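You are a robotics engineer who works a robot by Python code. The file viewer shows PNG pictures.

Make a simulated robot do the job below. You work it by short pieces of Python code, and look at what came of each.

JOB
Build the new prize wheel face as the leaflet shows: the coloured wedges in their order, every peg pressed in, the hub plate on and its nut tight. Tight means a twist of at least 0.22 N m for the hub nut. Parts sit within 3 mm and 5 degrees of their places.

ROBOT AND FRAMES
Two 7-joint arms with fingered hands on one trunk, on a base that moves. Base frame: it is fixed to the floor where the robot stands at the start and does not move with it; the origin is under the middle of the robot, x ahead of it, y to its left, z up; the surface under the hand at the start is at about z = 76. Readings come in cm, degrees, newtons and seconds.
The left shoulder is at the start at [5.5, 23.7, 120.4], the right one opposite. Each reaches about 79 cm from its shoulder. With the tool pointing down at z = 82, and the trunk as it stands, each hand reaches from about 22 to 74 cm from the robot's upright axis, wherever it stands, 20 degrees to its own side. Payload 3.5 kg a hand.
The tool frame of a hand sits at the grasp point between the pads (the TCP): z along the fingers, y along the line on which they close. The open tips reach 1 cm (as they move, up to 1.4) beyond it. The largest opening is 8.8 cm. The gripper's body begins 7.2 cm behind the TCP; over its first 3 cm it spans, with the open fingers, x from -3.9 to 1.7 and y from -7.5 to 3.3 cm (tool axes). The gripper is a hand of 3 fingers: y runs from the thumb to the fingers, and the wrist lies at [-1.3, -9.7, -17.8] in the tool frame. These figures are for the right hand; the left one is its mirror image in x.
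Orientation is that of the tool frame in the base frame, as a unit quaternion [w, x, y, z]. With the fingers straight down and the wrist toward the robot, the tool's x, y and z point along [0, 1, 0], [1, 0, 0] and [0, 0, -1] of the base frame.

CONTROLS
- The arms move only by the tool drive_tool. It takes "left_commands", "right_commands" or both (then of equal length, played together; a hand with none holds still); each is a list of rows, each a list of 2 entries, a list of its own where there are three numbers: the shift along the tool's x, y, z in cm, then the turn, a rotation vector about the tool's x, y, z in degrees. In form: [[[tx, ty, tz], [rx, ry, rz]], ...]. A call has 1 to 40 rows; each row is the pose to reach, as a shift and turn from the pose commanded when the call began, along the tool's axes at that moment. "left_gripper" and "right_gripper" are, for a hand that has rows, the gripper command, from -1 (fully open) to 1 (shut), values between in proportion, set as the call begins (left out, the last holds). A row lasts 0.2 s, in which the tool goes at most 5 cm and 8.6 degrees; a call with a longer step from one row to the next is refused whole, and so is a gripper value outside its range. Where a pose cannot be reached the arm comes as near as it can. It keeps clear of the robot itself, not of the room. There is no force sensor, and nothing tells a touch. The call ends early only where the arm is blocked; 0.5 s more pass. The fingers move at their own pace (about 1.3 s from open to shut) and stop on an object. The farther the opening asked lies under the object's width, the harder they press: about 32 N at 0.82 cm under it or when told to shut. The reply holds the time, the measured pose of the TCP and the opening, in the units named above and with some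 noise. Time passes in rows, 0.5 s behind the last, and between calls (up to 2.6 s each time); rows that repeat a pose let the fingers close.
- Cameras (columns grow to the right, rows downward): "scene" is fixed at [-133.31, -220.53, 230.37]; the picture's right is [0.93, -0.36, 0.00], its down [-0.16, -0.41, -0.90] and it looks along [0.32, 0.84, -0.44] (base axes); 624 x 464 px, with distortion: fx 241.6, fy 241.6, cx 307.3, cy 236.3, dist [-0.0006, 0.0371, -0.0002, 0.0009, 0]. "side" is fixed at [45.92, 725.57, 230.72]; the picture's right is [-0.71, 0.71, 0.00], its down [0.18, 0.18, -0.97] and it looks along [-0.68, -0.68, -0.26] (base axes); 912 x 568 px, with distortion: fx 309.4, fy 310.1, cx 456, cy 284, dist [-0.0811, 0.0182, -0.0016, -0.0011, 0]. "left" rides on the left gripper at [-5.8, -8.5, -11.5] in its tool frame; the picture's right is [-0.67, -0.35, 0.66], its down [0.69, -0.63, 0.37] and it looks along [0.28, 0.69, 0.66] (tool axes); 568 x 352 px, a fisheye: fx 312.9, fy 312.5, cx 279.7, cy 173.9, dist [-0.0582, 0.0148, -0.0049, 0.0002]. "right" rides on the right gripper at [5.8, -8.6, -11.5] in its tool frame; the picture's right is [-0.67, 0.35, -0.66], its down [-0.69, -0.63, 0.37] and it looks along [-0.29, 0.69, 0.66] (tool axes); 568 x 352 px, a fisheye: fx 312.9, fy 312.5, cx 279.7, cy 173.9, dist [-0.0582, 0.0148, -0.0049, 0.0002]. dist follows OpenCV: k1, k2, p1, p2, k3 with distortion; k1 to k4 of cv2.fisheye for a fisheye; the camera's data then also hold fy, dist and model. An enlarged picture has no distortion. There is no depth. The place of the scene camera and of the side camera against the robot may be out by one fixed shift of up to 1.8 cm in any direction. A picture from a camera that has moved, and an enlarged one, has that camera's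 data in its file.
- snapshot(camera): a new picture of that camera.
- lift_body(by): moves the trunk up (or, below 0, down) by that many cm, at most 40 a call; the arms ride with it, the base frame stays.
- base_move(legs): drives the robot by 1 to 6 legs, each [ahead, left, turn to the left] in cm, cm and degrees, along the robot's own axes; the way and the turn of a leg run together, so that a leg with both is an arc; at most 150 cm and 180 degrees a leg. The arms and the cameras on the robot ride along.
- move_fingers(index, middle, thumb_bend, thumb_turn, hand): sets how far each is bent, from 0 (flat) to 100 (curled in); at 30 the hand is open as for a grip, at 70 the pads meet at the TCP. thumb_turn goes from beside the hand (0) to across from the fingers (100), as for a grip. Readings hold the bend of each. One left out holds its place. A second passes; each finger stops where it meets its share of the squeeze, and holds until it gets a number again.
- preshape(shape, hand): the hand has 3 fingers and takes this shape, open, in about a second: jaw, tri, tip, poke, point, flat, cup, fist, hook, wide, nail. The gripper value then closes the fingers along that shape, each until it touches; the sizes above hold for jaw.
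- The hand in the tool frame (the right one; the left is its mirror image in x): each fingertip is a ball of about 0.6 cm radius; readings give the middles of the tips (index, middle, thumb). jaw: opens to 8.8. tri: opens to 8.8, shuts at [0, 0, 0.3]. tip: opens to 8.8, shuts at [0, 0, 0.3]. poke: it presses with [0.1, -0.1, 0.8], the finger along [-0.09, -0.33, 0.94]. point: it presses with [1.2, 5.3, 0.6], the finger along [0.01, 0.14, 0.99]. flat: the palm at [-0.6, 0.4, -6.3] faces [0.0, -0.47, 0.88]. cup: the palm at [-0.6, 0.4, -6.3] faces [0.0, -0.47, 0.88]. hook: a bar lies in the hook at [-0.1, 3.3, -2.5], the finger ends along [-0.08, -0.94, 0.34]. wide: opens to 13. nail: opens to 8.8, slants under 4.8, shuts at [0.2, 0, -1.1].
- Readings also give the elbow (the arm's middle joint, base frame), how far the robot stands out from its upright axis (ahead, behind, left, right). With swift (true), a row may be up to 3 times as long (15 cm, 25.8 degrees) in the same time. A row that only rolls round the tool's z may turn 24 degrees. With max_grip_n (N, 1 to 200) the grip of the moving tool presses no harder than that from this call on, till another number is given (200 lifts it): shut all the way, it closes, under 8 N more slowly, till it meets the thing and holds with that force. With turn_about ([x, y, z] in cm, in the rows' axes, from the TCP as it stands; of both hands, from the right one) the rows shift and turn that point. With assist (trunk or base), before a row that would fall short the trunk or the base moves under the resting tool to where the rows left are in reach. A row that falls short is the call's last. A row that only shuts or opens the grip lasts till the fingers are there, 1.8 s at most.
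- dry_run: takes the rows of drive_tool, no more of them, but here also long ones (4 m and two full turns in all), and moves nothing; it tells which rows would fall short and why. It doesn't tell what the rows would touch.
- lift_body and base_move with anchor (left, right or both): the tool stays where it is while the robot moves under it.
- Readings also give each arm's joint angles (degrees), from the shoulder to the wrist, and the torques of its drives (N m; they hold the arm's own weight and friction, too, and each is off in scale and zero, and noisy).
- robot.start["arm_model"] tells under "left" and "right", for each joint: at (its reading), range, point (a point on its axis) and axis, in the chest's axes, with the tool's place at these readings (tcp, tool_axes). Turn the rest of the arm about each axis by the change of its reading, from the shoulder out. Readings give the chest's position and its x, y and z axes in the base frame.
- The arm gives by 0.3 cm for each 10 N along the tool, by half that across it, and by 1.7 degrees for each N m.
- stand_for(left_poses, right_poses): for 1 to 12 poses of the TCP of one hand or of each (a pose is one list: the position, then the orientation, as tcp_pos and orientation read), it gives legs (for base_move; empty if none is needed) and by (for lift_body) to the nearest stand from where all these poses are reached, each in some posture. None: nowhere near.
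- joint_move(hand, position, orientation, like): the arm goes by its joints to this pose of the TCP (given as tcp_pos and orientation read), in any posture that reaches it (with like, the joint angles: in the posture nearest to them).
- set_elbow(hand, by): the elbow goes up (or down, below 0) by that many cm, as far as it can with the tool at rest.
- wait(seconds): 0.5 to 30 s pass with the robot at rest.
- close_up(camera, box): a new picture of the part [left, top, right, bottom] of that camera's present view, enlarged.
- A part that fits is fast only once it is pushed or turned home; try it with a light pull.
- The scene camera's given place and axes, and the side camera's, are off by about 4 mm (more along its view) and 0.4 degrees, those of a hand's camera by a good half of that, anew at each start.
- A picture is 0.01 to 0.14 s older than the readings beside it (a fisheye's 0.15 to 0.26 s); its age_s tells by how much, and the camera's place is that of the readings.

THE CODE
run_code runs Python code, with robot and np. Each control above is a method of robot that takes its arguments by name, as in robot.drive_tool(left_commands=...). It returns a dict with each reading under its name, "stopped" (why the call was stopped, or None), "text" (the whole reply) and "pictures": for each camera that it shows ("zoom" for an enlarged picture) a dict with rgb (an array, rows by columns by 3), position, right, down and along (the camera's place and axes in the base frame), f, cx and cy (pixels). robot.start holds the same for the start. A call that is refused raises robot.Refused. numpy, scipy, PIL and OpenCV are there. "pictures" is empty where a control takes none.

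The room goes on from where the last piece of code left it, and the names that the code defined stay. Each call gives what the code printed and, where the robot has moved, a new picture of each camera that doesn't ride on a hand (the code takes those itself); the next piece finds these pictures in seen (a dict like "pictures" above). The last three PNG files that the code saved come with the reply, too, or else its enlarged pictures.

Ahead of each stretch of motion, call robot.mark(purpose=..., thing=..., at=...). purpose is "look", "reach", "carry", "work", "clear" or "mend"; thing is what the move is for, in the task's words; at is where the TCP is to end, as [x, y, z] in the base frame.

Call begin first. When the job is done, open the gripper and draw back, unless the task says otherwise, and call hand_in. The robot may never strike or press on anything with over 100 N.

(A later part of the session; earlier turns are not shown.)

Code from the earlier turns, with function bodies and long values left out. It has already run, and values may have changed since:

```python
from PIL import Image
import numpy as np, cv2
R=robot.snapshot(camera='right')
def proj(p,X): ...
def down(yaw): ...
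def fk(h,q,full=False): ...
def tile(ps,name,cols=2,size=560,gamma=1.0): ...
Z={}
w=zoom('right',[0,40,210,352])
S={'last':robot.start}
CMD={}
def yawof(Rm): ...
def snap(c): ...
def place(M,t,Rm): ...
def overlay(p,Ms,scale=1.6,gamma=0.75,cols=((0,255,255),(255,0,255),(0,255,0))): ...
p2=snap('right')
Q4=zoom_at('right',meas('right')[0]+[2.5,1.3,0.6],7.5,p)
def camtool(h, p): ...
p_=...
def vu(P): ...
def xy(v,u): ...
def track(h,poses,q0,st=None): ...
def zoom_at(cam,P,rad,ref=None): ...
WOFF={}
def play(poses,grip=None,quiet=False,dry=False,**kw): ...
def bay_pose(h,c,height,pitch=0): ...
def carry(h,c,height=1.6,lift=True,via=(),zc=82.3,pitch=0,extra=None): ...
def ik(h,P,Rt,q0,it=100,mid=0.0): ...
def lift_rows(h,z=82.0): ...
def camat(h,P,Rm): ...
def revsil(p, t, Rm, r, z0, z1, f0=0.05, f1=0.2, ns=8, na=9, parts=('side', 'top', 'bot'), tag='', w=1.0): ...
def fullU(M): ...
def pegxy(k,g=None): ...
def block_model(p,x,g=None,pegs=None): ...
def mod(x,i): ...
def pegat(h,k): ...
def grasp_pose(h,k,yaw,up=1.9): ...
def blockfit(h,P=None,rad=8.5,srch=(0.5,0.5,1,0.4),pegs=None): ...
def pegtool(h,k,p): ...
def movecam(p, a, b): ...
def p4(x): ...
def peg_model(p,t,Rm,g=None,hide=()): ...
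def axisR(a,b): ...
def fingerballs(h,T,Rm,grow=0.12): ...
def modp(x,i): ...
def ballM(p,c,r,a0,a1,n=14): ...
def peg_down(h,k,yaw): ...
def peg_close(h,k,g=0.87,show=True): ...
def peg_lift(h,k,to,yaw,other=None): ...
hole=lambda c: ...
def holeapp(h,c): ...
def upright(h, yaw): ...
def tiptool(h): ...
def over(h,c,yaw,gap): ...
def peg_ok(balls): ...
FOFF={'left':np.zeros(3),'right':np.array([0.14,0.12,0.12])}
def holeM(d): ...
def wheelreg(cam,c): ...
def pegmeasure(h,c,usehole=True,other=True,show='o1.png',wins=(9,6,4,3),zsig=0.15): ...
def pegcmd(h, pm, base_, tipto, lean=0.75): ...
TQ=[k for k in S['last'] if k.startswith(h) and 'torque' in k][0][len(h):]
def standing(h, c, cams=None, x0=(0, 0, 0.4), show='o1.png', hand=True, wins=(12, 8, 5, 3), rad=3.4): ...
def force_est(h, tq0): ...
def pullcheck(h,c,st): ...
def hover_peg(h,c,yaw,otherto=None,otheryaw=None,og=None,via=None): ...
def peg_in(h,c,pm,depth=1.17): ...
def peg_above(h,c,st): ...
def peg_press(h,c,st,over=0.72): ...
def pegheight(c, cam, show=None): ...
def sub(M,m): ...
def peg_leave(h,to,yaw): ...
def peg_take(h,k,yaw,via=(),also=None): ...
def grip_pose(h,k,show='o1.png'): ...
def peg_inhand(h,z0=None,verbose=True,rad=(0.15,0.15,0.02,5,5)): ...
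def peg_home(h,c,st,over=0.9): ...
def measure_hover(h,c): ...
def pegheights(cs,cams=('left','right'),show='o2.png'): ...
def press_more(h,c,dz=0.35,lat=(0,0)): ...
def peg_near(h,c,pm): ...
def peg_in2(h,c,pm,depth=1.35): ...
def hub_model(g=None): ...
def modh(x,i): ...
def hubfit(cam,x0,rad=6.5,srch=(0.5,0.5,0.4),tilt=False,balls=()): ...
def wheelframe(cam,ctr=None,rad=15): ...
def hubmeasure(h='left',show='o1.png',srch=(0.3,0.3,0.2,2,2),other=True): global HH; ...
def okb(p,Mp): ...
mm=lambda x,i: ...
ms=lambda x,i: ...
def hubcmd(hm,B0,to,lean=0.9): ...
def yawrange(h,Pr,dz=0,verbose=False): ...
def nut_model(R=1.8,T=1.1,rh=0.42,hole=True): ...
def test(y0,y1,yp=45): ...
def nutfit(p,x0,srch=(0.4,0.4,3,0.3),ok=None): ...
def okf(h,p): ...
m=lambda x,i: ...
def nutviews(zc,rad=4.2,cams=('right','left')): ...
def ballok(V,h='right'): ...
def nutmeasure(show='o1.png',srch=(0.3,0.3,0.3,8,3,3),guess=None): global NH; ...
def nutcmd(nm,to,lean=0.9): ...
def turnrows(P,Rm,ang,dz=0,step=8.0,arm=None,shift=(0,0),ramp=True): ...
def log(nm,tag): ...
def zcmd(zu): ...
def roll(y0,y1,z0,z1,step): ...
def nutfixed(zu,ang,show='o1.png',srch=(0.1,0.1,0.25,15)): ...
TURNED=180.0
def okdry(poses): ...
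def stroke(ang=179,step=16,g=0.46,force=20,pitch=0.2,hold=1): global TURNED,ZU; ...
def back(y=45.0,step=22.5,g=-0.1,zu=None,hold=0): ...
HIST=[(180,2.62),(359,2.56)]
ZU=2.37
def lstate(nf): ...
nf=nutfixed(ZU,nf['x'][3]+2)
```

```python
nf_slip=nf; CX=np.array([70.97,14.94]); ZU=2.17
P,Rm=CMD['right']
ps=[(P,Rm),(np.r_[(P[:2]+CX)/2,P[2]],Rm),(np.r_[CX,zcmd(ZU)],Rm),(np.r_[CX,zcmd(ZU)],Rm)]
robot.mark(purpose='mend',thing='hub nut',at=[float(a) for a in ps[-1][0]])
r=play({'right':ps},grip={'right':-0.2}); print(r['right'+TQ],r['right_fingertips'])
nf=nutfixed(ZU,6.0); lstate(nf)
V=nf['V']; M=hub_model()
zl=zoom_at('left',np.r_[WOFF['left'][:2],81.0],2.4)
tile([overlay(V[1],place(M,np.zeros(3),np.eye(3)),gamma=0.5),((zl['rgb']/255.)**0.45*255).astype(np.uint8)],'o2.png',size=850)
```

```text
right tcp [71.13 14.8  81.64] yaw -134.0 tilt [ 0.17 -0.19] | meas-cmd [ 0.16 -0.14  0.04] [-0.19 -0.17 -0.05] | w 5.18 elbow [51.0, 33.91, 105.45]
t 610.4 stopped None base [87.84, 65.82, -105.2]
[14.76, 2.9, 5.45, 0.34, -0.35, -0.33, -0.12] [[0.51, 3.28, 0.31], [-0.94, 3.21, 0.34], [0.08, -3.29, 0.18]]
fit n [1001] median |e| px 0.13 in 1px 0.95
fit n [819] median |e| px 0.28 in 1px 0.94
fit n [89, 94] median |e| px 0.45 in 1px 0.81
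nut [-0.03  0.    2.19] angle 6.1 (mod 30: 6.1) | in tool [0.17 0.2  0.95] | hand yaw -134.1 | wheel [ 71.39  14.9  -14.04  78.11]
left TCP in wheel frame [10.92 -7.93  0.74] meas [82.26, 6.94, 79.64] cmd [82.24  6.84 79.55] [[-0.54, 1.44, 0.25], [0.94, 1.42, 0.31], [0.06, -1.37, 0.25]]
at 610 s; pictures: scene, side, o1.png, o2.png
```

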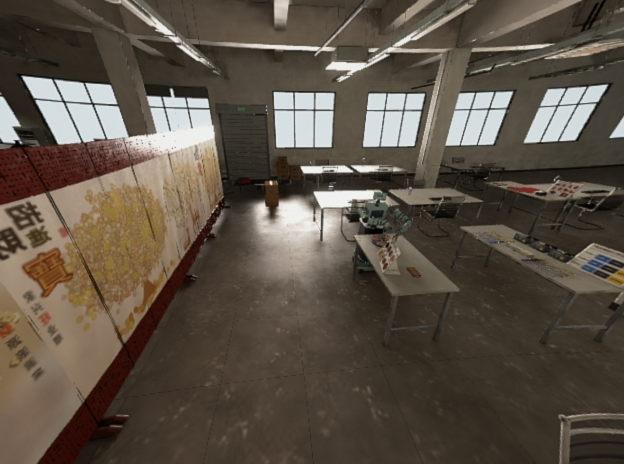

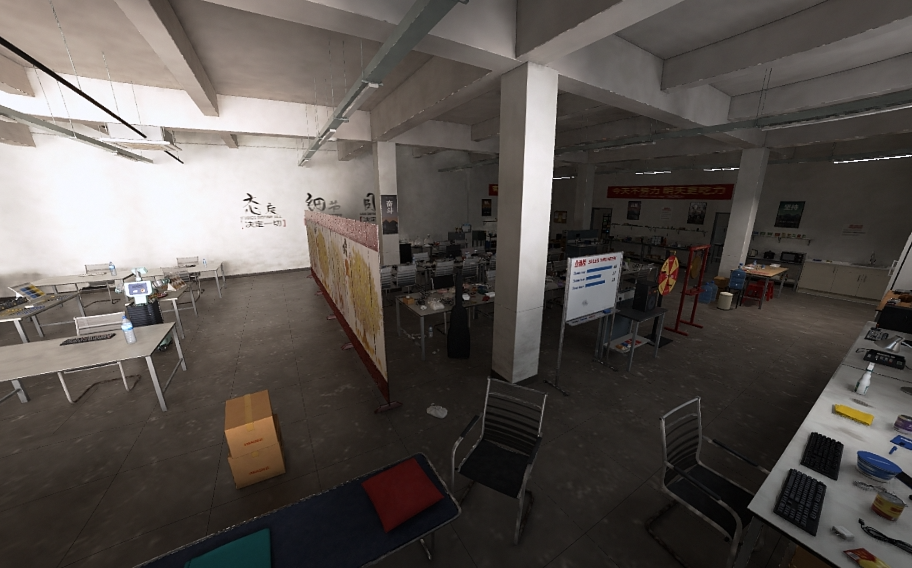

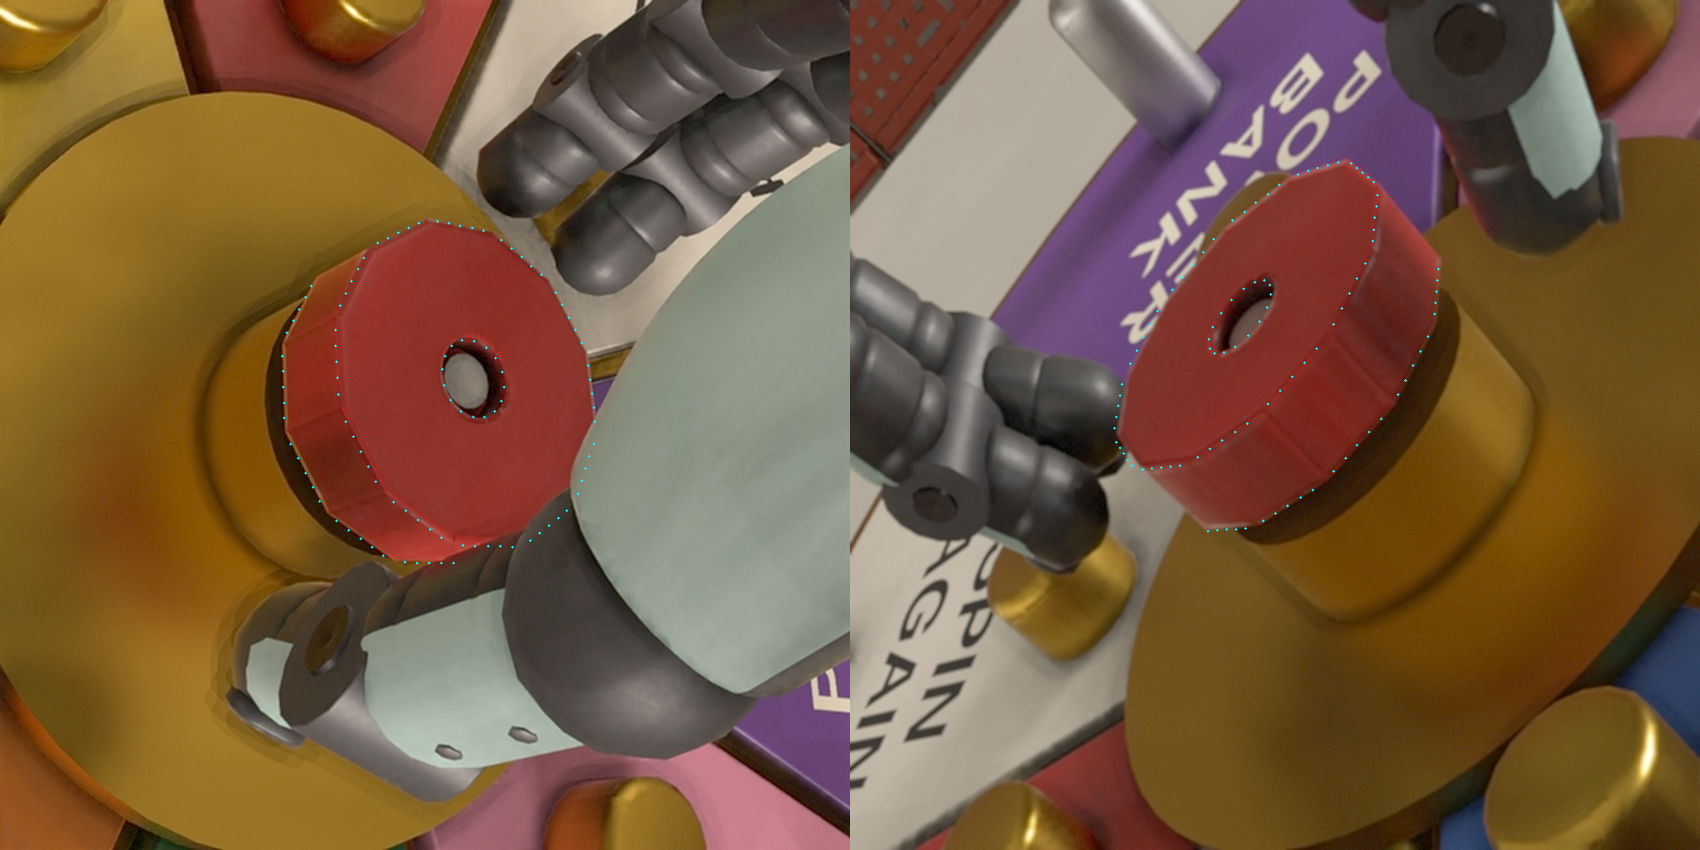

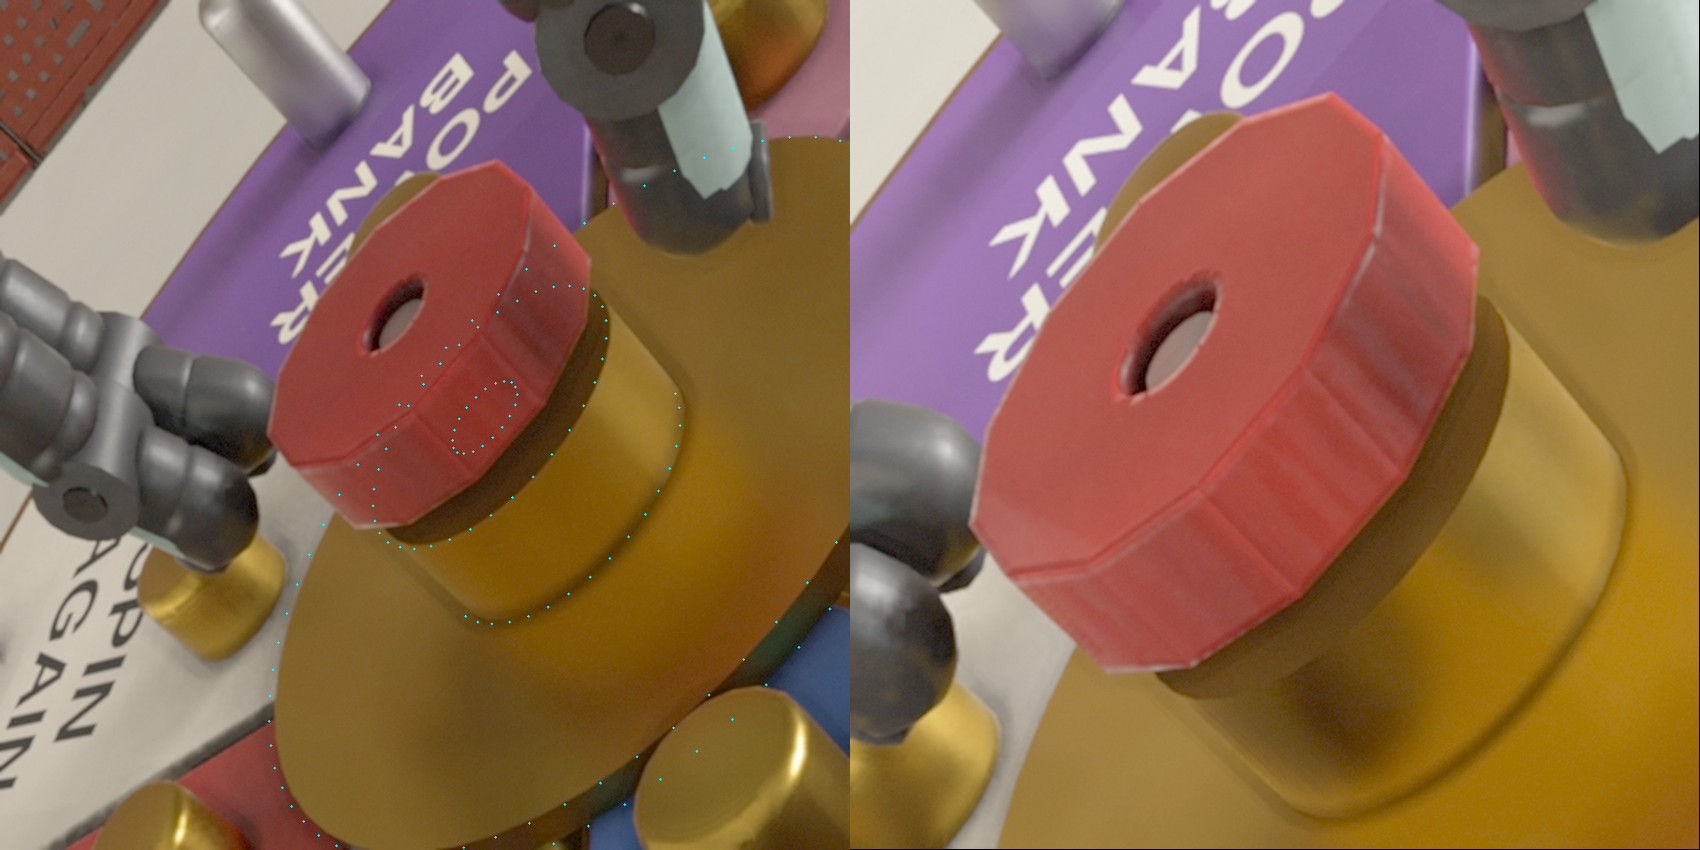

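```python
import os,glob
out=[]
def scan(n,v,d=0):
    if isinstance(v,dict) and 'rgb' in v and 'along' in v:
        pos=np.asarray(v['position']); 
        try:
            L=np.r_[xy(50,-22),90.]; uv=proj(v,L)[0]; h,w=v['rgb'].shape[:2]
            if np.dot(L-pos,v['along'])>0 and -w<uv[0]<2*w and -h<uv[1]<2*h and vu(pos)[0]<45: out.append((n,pos.round(0),round(v['f']),v['rgb'].shape))
        except Exception as e: pass
    elif isinstance(v,dict) and d<2:
        for k,x in v.items(): scan(f'{n}[{k!r}]',x,d+1)
    elif isinstance(v,(list,tuple)) and d<2 and len(v)<40:
        for k,x in enumerate(v): scan(f'{n}[{k}]',x,d+1)
for n,v in list(globals().items()):
    if not n.startswith('_') and n not in('out',): scan(n,v)
for o in out: print(o)
print(sorted(glob.glob('*.png')),os.getcwd())
```

```text
("seen['scene']", array([-133., -221.,  230.]), 242, (464, 624, 3))
("seen['side']", array([ 46., 726., 231.]), 309, (568, 912, 3))
("R['pictures']['right']", array([ 39., -27., 117.]), 313, (352, 568, 3))
('Sc', array([-133., -221.,  230.]), 242, (464, 624, 3))
('Sd', array([ 46., 726., 231.]), 309, (568, 912, 3))
('sc1', array([-133., -221.,  230.]), 1477, (458, 624, 3))
('sd1', array([ 46., 726., 231.]), 3206, (572, 912, 3))
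('s', array([-133., -221.,  230.]), 3015, (458, 624, 3))
("Z['Rpur']", array([ 39., -27., 117.]), 1649, (568, 568, 3))
('pr', array([50., 32., 99.]), 313, (352, 568, 3))
('pu', array([-133., -221.,  230.]), 3425, (458, 624, 3))
('w', array([ 39., -27., 117.]), 196, (568, 568, 3))
('sc', array([-133., -221.,  230.]), 3425, (458, 624, 3))
('p2', array([ 15., -62.,  88.]), 313, (352, 568, 3))
('Q4', array([ 15., -61.,  91.]), 512, (568, 568, 3))
('p_', array([ 15., -61.,  91.]), 535, (568, 568, 3))
('qa', array([55., 45., 88.]), 547, (568, 568, 3))
('qpur', array([ 55.,  43., 102.]), 731, (568, 568, 3))
('WR2', array([ 55.,  43., 102.]), 436, (568, 568, 3))
('wv[3]', array([ 55.,  43., 102.]), 436, (568, 568, 3))
['l.png', 'o1.png', 'o2.png', 'o3.png', 'r.png', 'z.png', 'z1.png', 'z2.png', 'z3.png'] /workdir/runs/start0
at 610 s; pictures: none, as the robot has not moved
```

```python
big=[(n,v.shape) for n,v in globals().items() if isinstance(v,np.ndarray) and v.ndim==3 and v.shape[0]>100]
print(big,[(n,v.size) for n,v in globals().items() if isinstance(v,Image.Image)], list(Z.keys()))
ims=[R['pictures']['right']['rgb'],w['rgb'],Z['Rpur']['rgb'],Q4['rgb'],p_['rgb'],p2['rgb']]+[np.array(Image.open(f).convert('RGB')) for f in ['l.png','r.png','z.png','z1.png','z2.png','z3.png']]
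G=Image.new('RGB',(1800,1350))
for i,a in enumerate(ims):
    I=Image.fromarray(a); I.thumbnail((450,450)); G.paste(I,(450*(i%4),450*(i//4)))
G.save('o1.png')
```

```text
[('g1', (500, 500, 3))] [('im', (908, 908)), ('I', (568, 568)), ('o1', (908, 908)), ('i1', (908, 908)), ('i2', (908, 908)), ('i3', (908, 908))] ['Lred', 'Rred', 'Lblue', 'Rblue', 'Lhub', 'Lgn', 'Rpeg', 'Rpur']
at 610 s; pictures: o1.png
```

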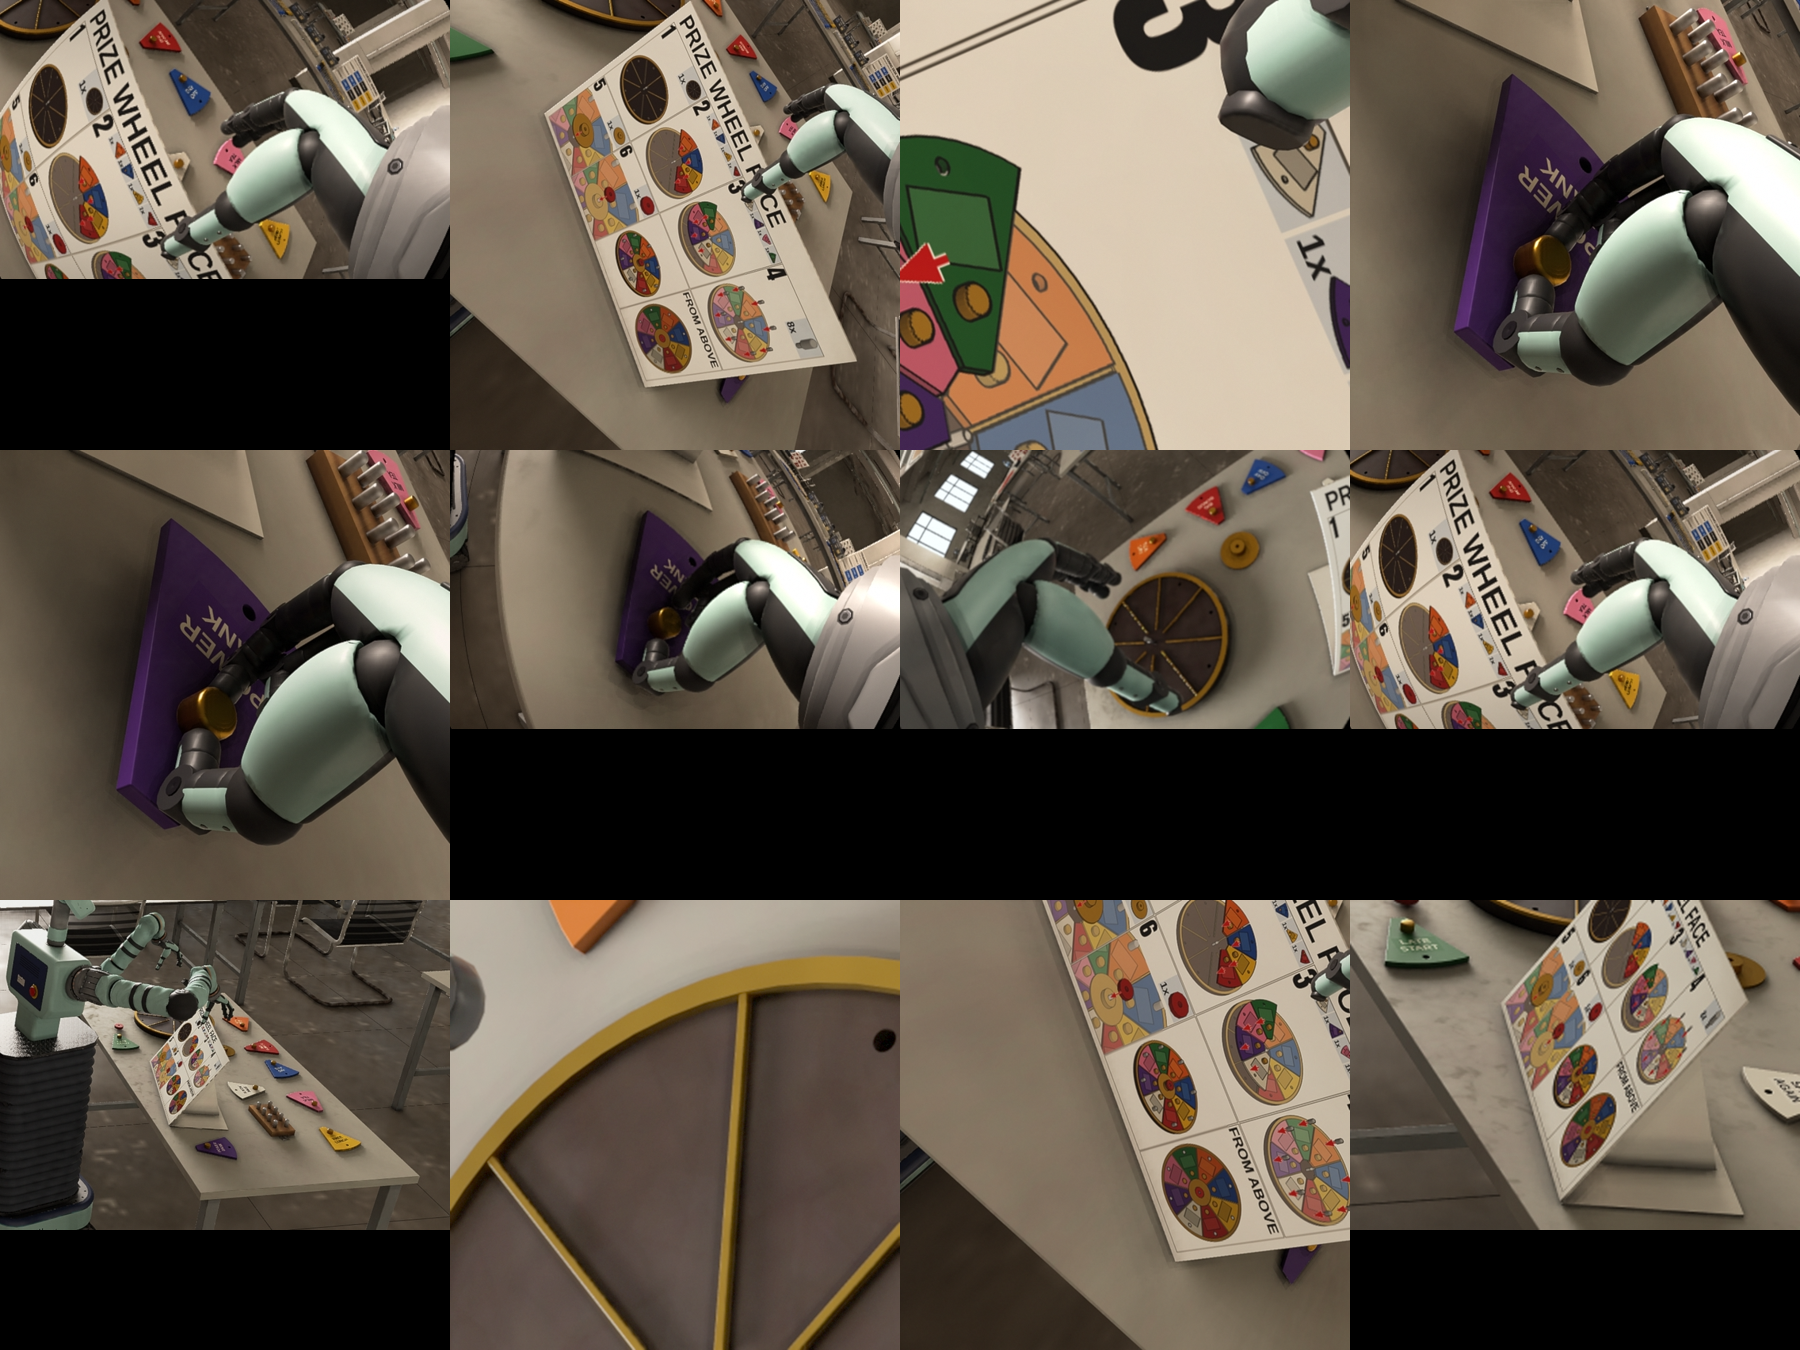

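```python
I2=Image.open('z2.png').convert('RGB'); print(I2.size); k=I2.size[0]/450
def crop(I,c,r,s=850): return I.crop([int(c[0]-r),int(c[1]-r),int(c[0]+r),int(c[1]+r)]).resize((s,s),Image.BICUBIC).rotate(70,Image.BICUBIC)
a=crop(I2,(220*k,92*k),60*k); b=crop(I2,(268*k,186*k),25*k)
G=Image.new('RGB',(1700,850)); G.paste(a,(0,0)); G.paste(b,(850,0)); G.save('o1.png')
print({k_:(v['f'],np.round(v['position'])) for k_,v in Z.items()})
```

```text
(965, 965)
{'Lred': (1949.9, array([ 46.,  -3., 121.])), 'Rred': (1958.9, array([ 39., -27., 117.])), 'Lblue': (1271.3, array([ 46.,  -3., 121.])), 'Rblue': (2118.9, array([ 39., -27., 117.])), 'Lhub': (1785.6, array([ 46.,  -3., 121.])), 'Lgn': (894.1, array([ 46.,  -3., 121.])), 'Rpeg': (1785.6, array([ 39., -27., 117.])), 'Rpur': (1649.0, array([ 39., -27., 117.]))}
at 610 s; pictures: o1.png
```

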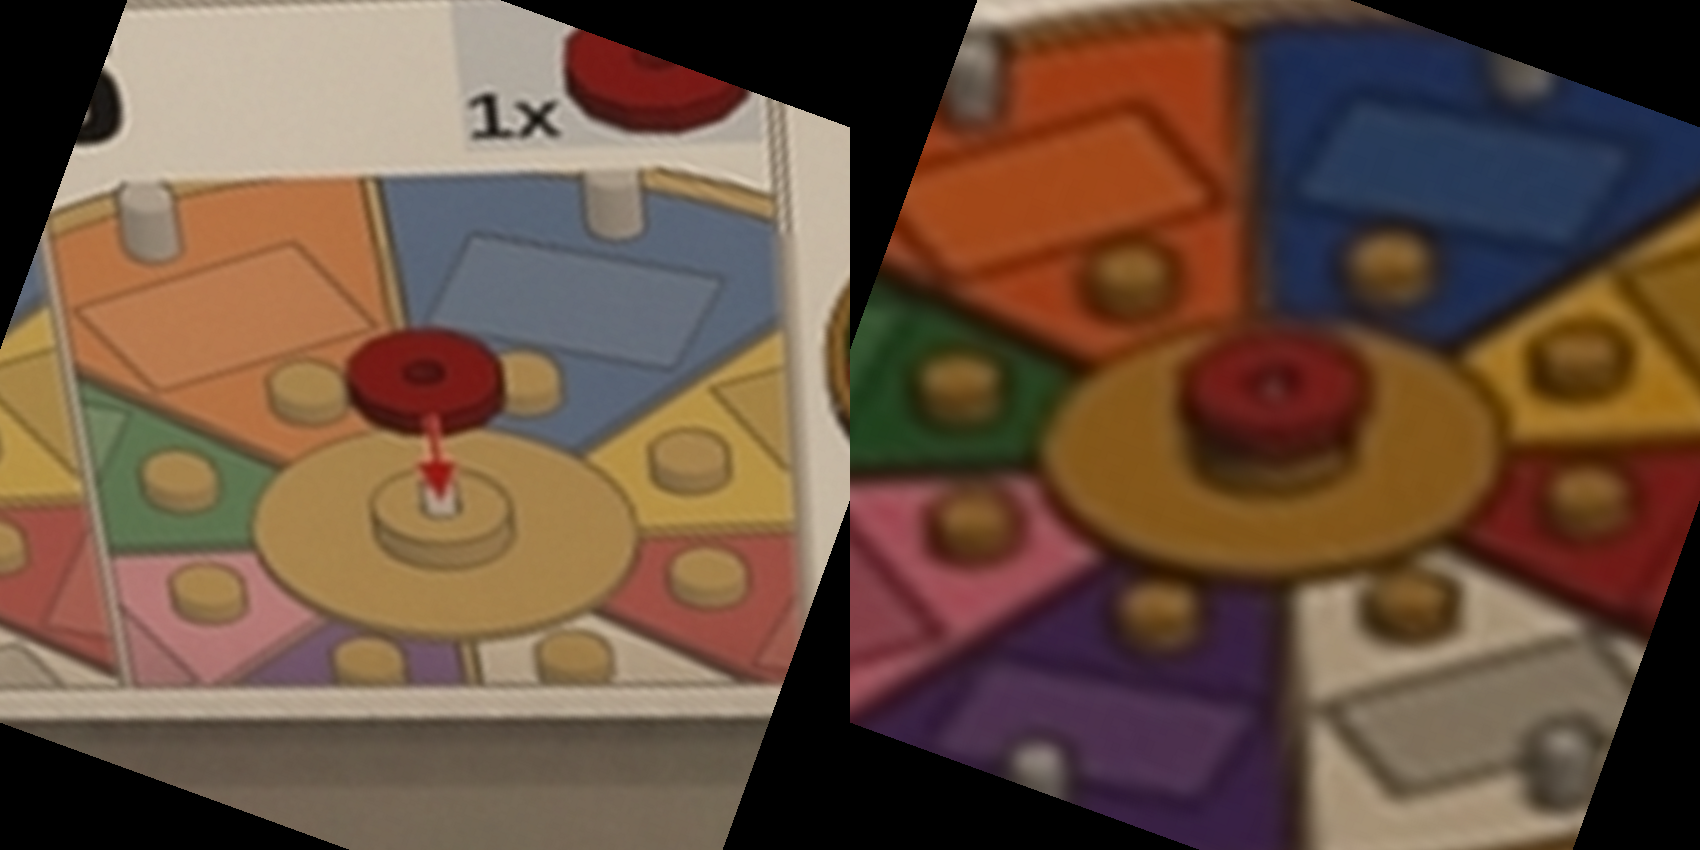

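```python
import cv2
A2=np.array(I2); c=np.array([268*k,186*k]); s=9.0; th=np.radians(70)
Mw=cv2.getRotationMatrix2D((float(c[0]),float(c[1])),70,s); Mw[:,2]+=np.array([950,620])-c
FW=cv2.warpAffine(A2,Mw,(1900,1300),flags=cv2.INTER_LANCZOS4); FWg=((FW/255.)**0.7*255).astype(np.uint8); Image.fromarray(FWg).save('o1.png')
```

```text
at 610 s; pictures: o1.png
```

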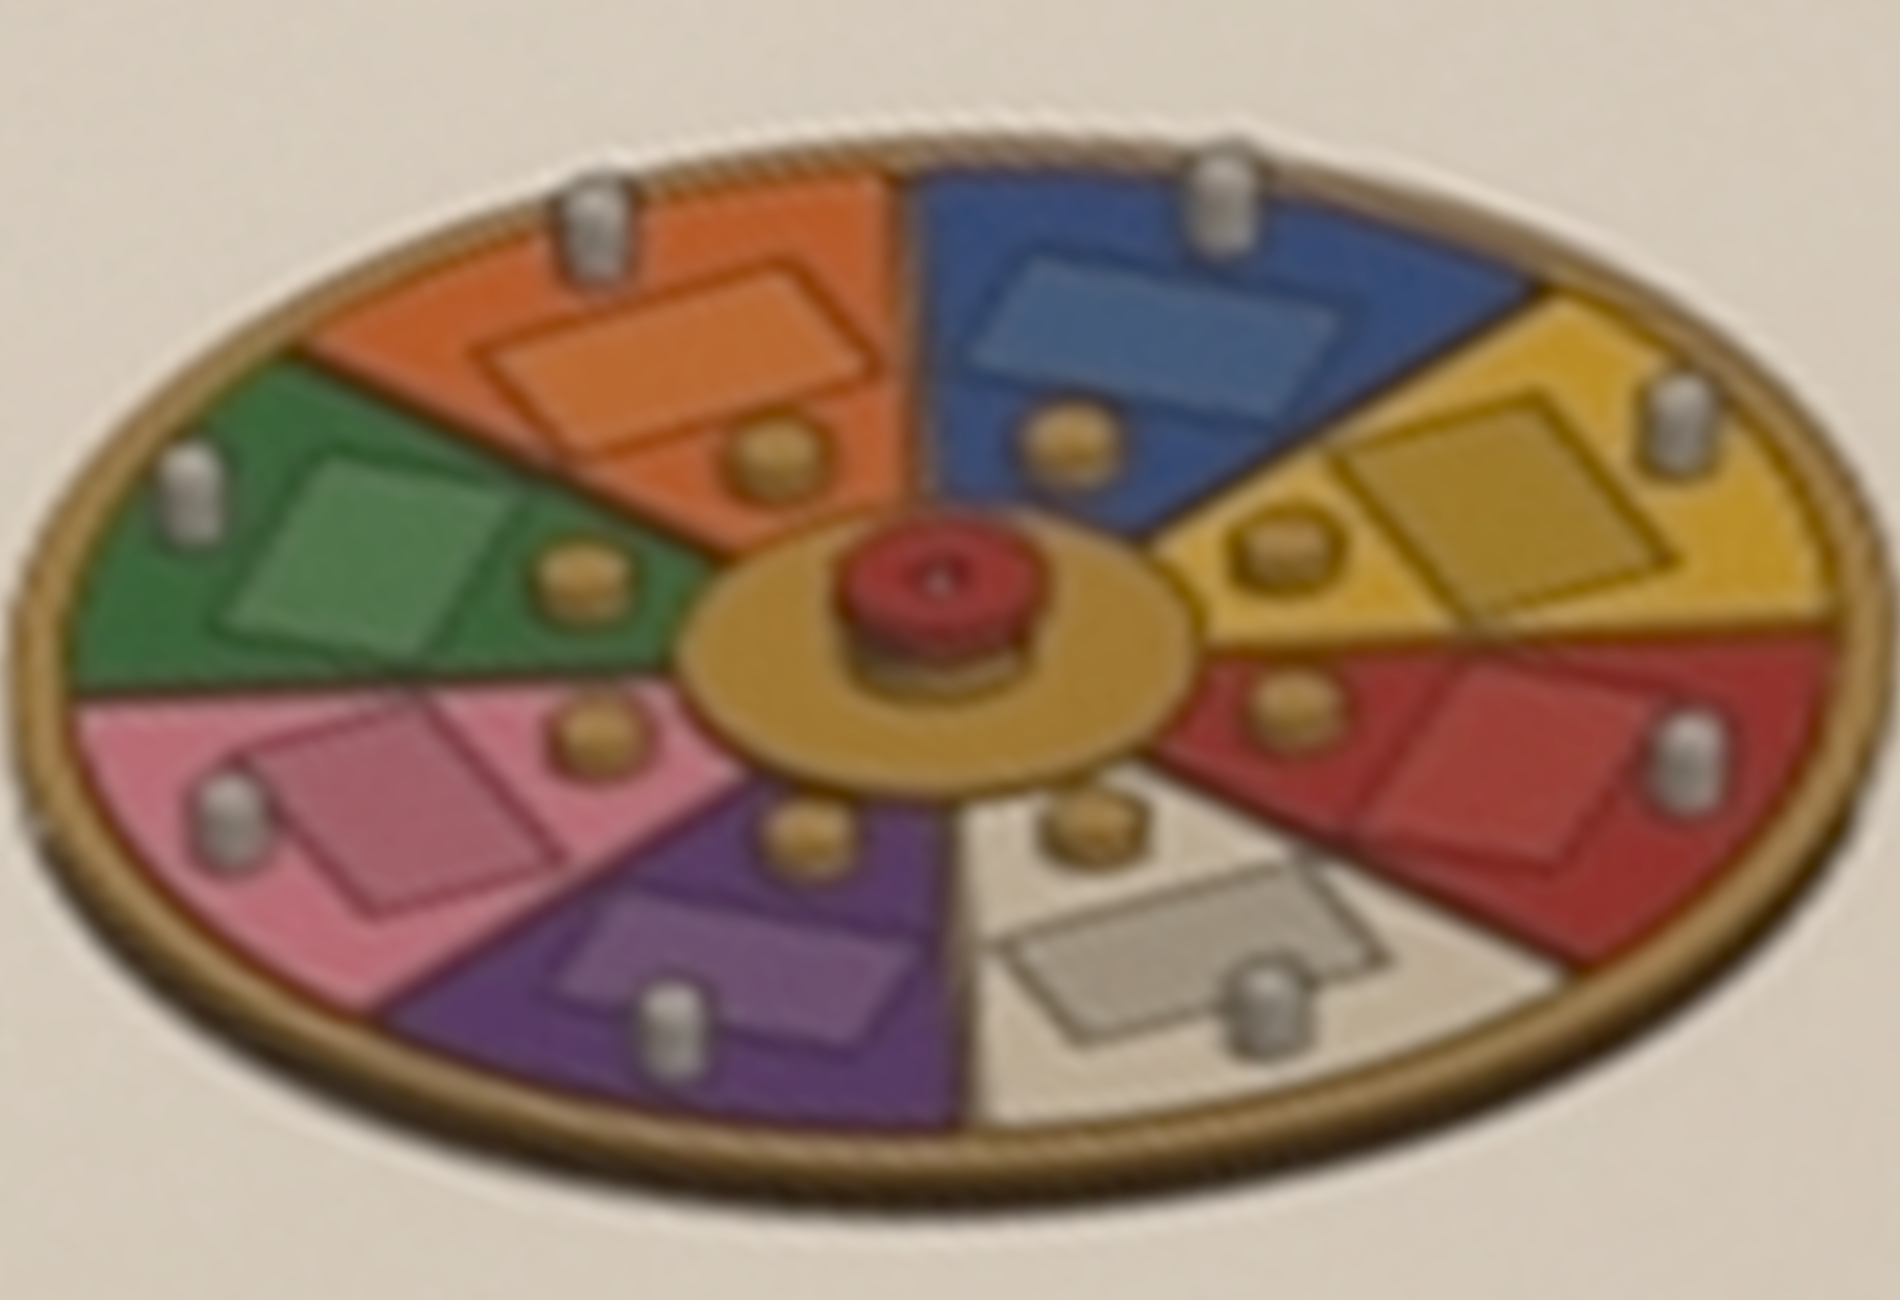

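```python
def jac(h,q):
    st_=S['last']; Rc=np.array(st_['chest axes']).T; P,Rm,pts,ax=fk(h,np.array(q,float),True)
    return np.array([np.r_[Rc@np.cross(ax[i],(P-pts[i])/100),Rc@ax[i]] for i in range(7)])
def wrench(h,q,d,sig=(0.8,0.8,0.5,0.5,0.12,0.12,0.05)):
    J=jac(h,q); Wt=1/np.array(sig); A=J*Wt[:,None]; x=np.linalg.lstsq(A,-np.array(d)*Wt,rcond=None)[0]; cov=np.linalg.inv(A.T@A)
    return x,cov,J@x+np.array(d)
qs=[96.0, 30.3, -83.0, 98.5, 91.3, -119.1, 159.0]
for free in ([14.76,2.9,5.45,0.34,-0.35,-0.33,-0.12],[15.4,2.1,5.9,0.4,-0.5,-0.1,-0.03]):
    x,cov,res=wrench('right',qs,np.array([10.41,8.03,0.9,0.87,1.76,-1.72,-0.51])-free)
    rr=(nf_slip['T']-nf_slip['x'][:3]+nf_slip['Rm']@FOFF['right'])/100   # from the nut's axis to the TCP
    a=np.array([-rr[1],rr[0],0,0,0,1]); print(x,res,'twist about the stud %.2f +- %.2f'%(a@x,np.sqrt(a@cov@a)))
print(jac('right',qs).round(2))
for y in(45,15,-15,-45,-75,-105):
    q=track('right',[(np.r_[CX,81.6],down(yy)) for yy in np.linspace(-134,y,12)],S['last']['right_joint angles'])[-1][0]
    x,cov,_=wrench('right',q,np.zeros(7)); print(y,q,'sigma twist %.2f'%np.sqrt(cov[5,5]),jac('right',q)[:,5].round(2))
```

```text
[ 15.43 -16.75  -0.61   0.37   0.31  -0.  ] [ 0.2   0.02 -0.09  0.    0.    0.01 -0.  ] twist about the stud -0.12 +- 0.36
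[ 17.74 -18.24  -0.67   0.41   0.4   -0.09] [ 0.03  0.   -0.01  0.    0.    0.   -0.  ] twist about the stud -0.22 +- 0.36
[[ 0.09 -0.22  0.44 -0.94  0.18  0.29]
 [-0.5  -0.16  0.1  -0.25  0.2  -0.95]
 [ 0.2  -0.12  0.29 -0.44 -0.9  -0.07]
 [ 0.22  0.23  0.    0.15 -0.15  0.98]
 [ 0.03  0.18 -0.09  0.94 -0.28 -0.18]
 [ 0.15  0.05 -0.07  0.21 -0.96 -0.2 ]
 [ 0.01 -0.03  0.01 -0.41 -0.45 -0.79]]
45 [  90.   26.  -68.   54.  155. -118.  -65.] sigma twist 0.46 [ 0.29 -0.93 -0.19  0.98 -0.07 -0.87 -0.8 ]
15 [ 85.  37. -66.  72. 141. -90. -48.] sigma twist 0.44 [ 0.29 -0.9  -0.2   0.98 -0.04 -0.79 -0.8 ]
-15 [ 82.  46. -68.  89. 120. -65. -21.] sigma twist 0.35 [ 0.29 -0.89 -0.18  0.98 -0.07 -0.59 -0.8 ]
-45 [ 84.  51. -73. 102.  89. -55.  27.] sigma twist 0.24 [ 0.29 -0.9  -0.12  0.98 -0.12 -0.17 -0.8 ]
-75 [ 84.  48. -74. 109.  69. -73.  78.] sigma twist 0.21 [ 0.29 -0.9  -0.14  0.98 -0.1   0.11 -0.8 ]
-105 [ 88.  41. -77. 109.  73. -99. 121.] sigma twist 0.30 [ 0.29 -0.92 -0.13  0.98 -0.11  0.05 -0.8 ]
at 610 s; pictures: none, as the robot has not moved
```

```python
r=robot.snapshot(camera='right'); print([k for k in r]); print(r['text'][:600])
r=robot.dry_run(right_commands=[[[0,0,0],[0,0,0]]]); print([k for k in r])
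```

```text
['stopped', 'text', 'taken', 'pictures']
taken
['stopped', 'text', 'every row is in reach', 'right fingertips at the last pose, as now bent (base frame)', 'pictures']
at 610 s; pictures: scene, side
```

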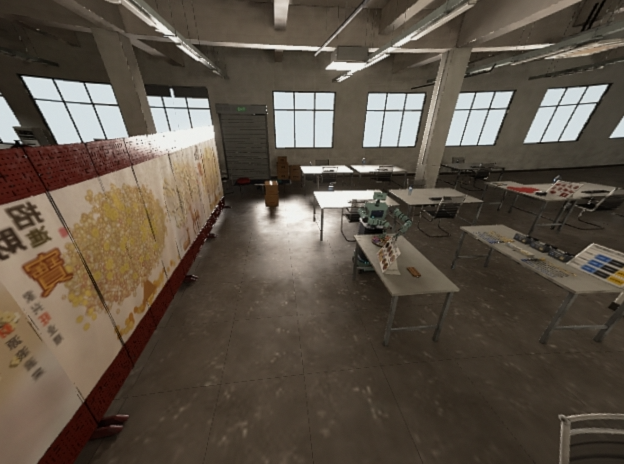

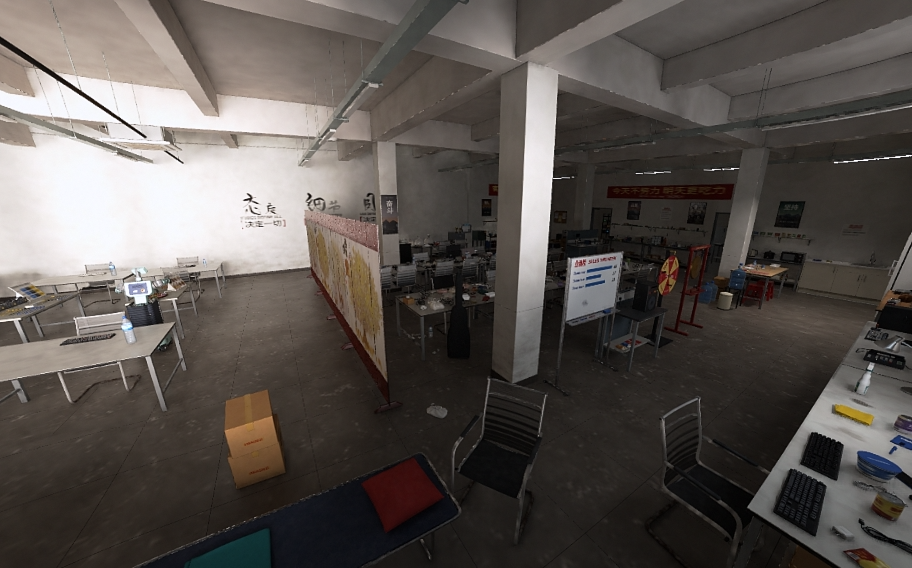

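```python
ZU=2.19
r=back(y=-45.0,g=-0.2,hold=1); free0=np.array(r['right'+TQ]); print(free0,r['right_joint angles'])
nf=nutfixed(ZU,6.1,srch=(0.1,0.1,0.1,4)); lstate(nf)
```

```text
7 rows: every row is in reach
right tcp [71.08 14.77 81.61] yaw -45.4 tilt [-0.08 -0.41] | meas-cmd [ 0.11 -0.17 -0.01] [-0.41  0.08 -0.44] | w 5.18 elbow [41.78, 39.81, 103.5]
t 612.1 stopped None base [87.83, 65.83, -105.2]
[13.79  3.59  5.86  0.74 -0.11  0.24 -0.11] [84.4, 49.7, -73.5, 101.9, 87.0, -54.7, 28.5]
fit n [994] median |e| px 0.18 in 1px 0.93
fit n [845] median |e| px 0.21 in 1px 0.92
fit n [78, 74] median |e| px 0.51 in 1px 0.73
nut [-0.06 -0.05  2.18] angle 6.1 (mod 30: 6.1) | in tool [0.12 0.27 0.95] | hand yaw -45.2 | wheel [ 71.28  14.99 -14.36  78.08]
left TCP in wheel frame [11.01 -8.    0.79] meas [82.23, 6.95, 79.65] cmd [82.24  6.84 79.55] [[-0.49, 1.33, 0.33], [0.88, 1.29, 0.34], [0.06, -1.37, 0.25]]
at 612 s; pictures: scene, side, o1.png
```

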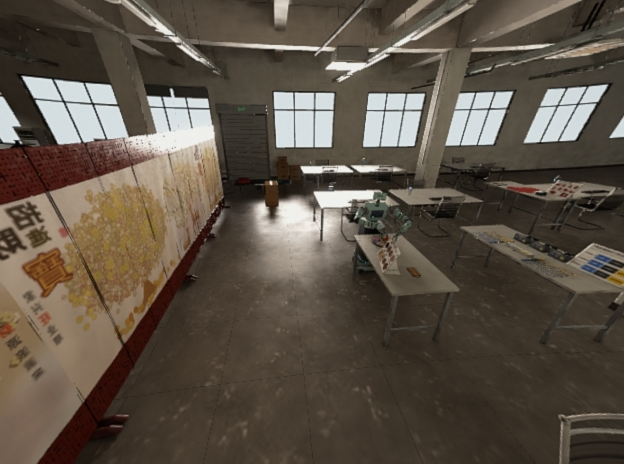

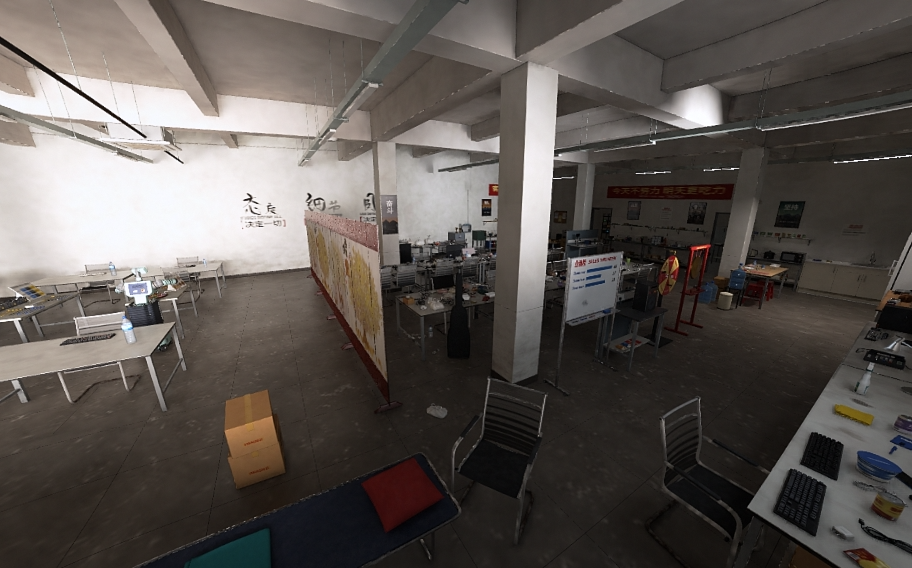

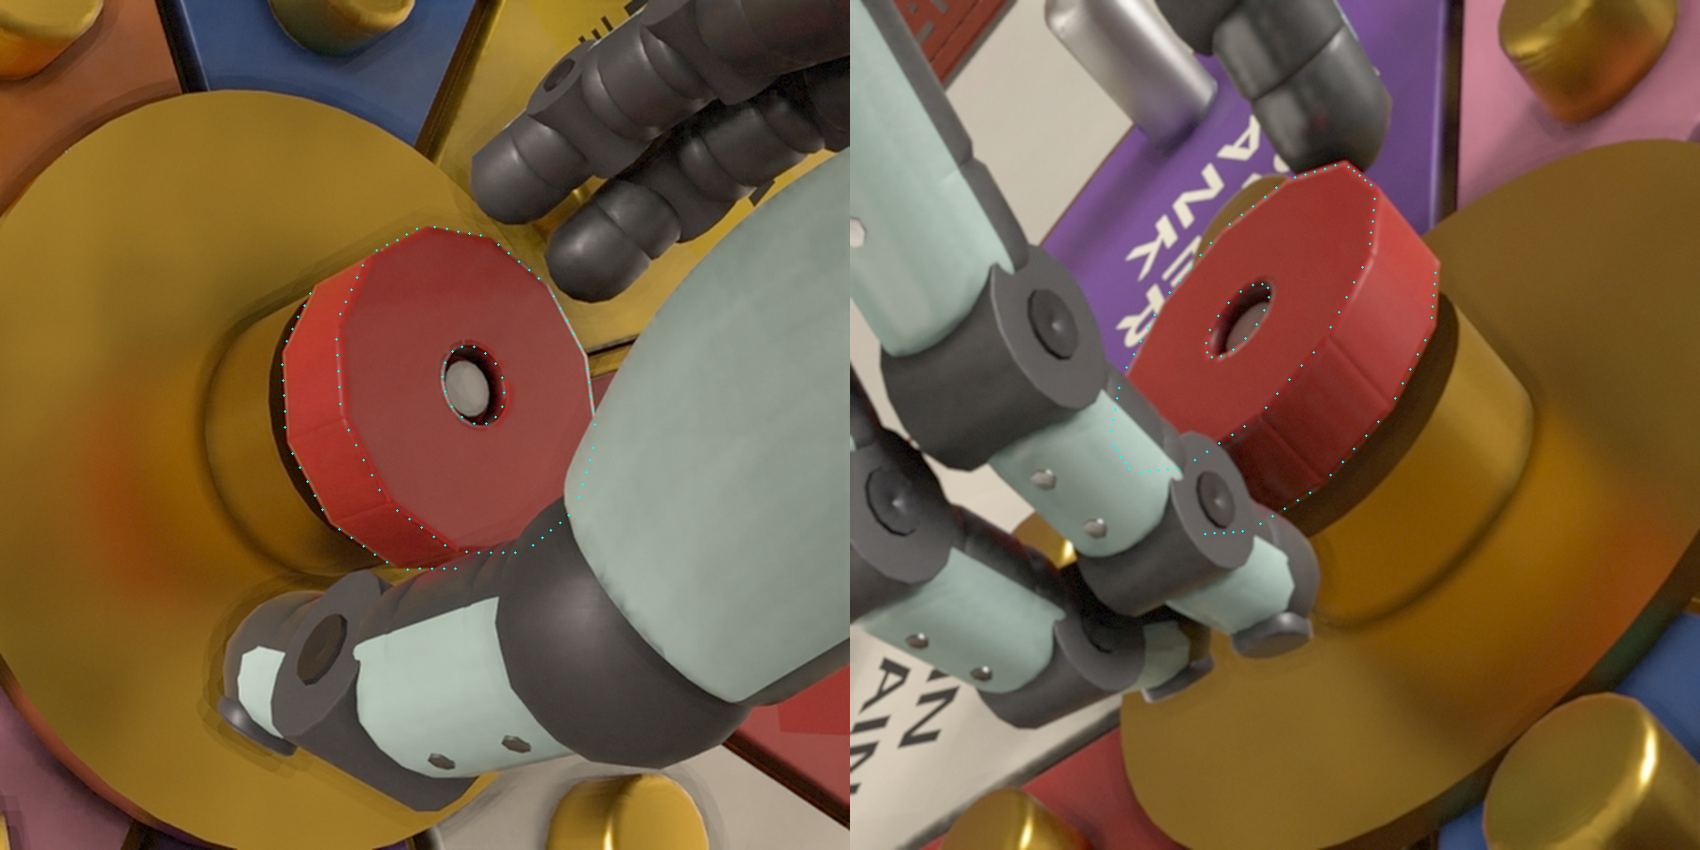

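```python
TW=[]
def twist(a,g=None,force=None):
    P,Rm=CMD['right']; y=yawof(Rm); n=max(1,int(np.ceil(a/3)))
    ps=([CMD['right']] if g is not None else [])+[(P,down(y-a*(i+1)/n)) for i in range(n)]; ps+=[ps[-1]]
    robot.mark(purpose='work',thing='hub nut',at=[float(v) for v in P])
    r=play({'right':ps},grip=None if g is None else {'right':g},**({} if force is None else dict(max_grip_n=force)))
    tq=np.array(r['right'+TQ]); x,cov,res=wrench('right',r['right_joint angles'],tq-free0)
    print('tq',tq,'d',tq-free0,'wrench',x,r['right_fingertips'])
    nf=nutfixed(2.18,TW[-1]['nf']['x'][3] if TW else 6.1,srch=(0.1,0.1,0.1,8)); TW.append(dict(y=y-a,tq=tq,nf=nf,q=r['right_joint angles'])); print('cmd yaw %.2f seen %.2f'%(y-a,yawof(nf['Rm']))); return nf
nf=twist(1.0,g=0.52,force=30)
nf=twist(6.0)
```

```text
right tcp [71.19 15.01 81.64] yaw -45.8 tilt [-0.13 -0.3 ] | meas-cmd [0.22 0.07 0.02] [-0.3   0.13  0.16] | w 2.6 elbow [41.78, 39.81, 103.5]
t 613.8 stopped None base [87.83, 65.83, -105.2]
tq [15.04  5.06  7.15  0.17 -0.58  0.49 -0.18] d [ 1.25  1.47  1.29 -0.57 -0.47  0.25 -0.07] wrench [ 2.59 -0.02 -2.2   0.58  0.45  0.04] [[0.51, 2.08, 0.3], [-1.02, 2.06, 0.3], [-0.01, -2.02, 0.23]]
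fit n [972] median |e| px 0.18 in 1px 0.94
fit n [830] median |e| px 0.23 in 1px 0.95
fit n [66, 54] median |e| px 0.40 in 1px 0.78
nut [-0.06 -0.05  2.18] angle 6.3 (mod 30: 6.3) | in tool [0.05 0.25 0.86] | hand yaw -45.8 | wheel [ 71.39  14.93 -14.11  78.11]
cmd yaw -46.00 seen -45.84
right tcp [71.23 14.91 81.68] yaw -52.1 tilt [-0.03 -0.25] | meas-cmd [ 0.26 -0.03  0.06] [-0.25  0.03 -0.08] | w 2.68 elbow [42.09, 40.02, 103.6]
t 615.0 stopped None base [87.83, 65.83, -105.2]
tq [14.12  4.41  6.64 -0.33 -0.59  0.2  -0.12] d [ 0.33  0.82  0.78 -1.07 -0.48 -0.04 -0.01] wrench [ 0.98  2.65 -0.19  0.08  0.09  0.04] [[0.55, 2.0, 0.35], [-0.91, 1.95, 0.25], [-0.12, -1.95, 0.19]]
fit n [958] median |e| px 0.18 in 1px 0.94
fit n [836] median |e| px 0.21 in 1px 0.93
fit n [62, 63] median |e| px 0.70 in 1px 0.61
nut [-0.05 -0.04  2.16] angle 6.6 (mod 30: 6.6) | in tool [0.02 0.23 0.88] | hand yaw -51.9 | wheel [ 71.2   15.03 -14.39  78.24]
cmd yaw -52.00 seen -51.92
at 615 s; pictures: scene, side, o1.png
```

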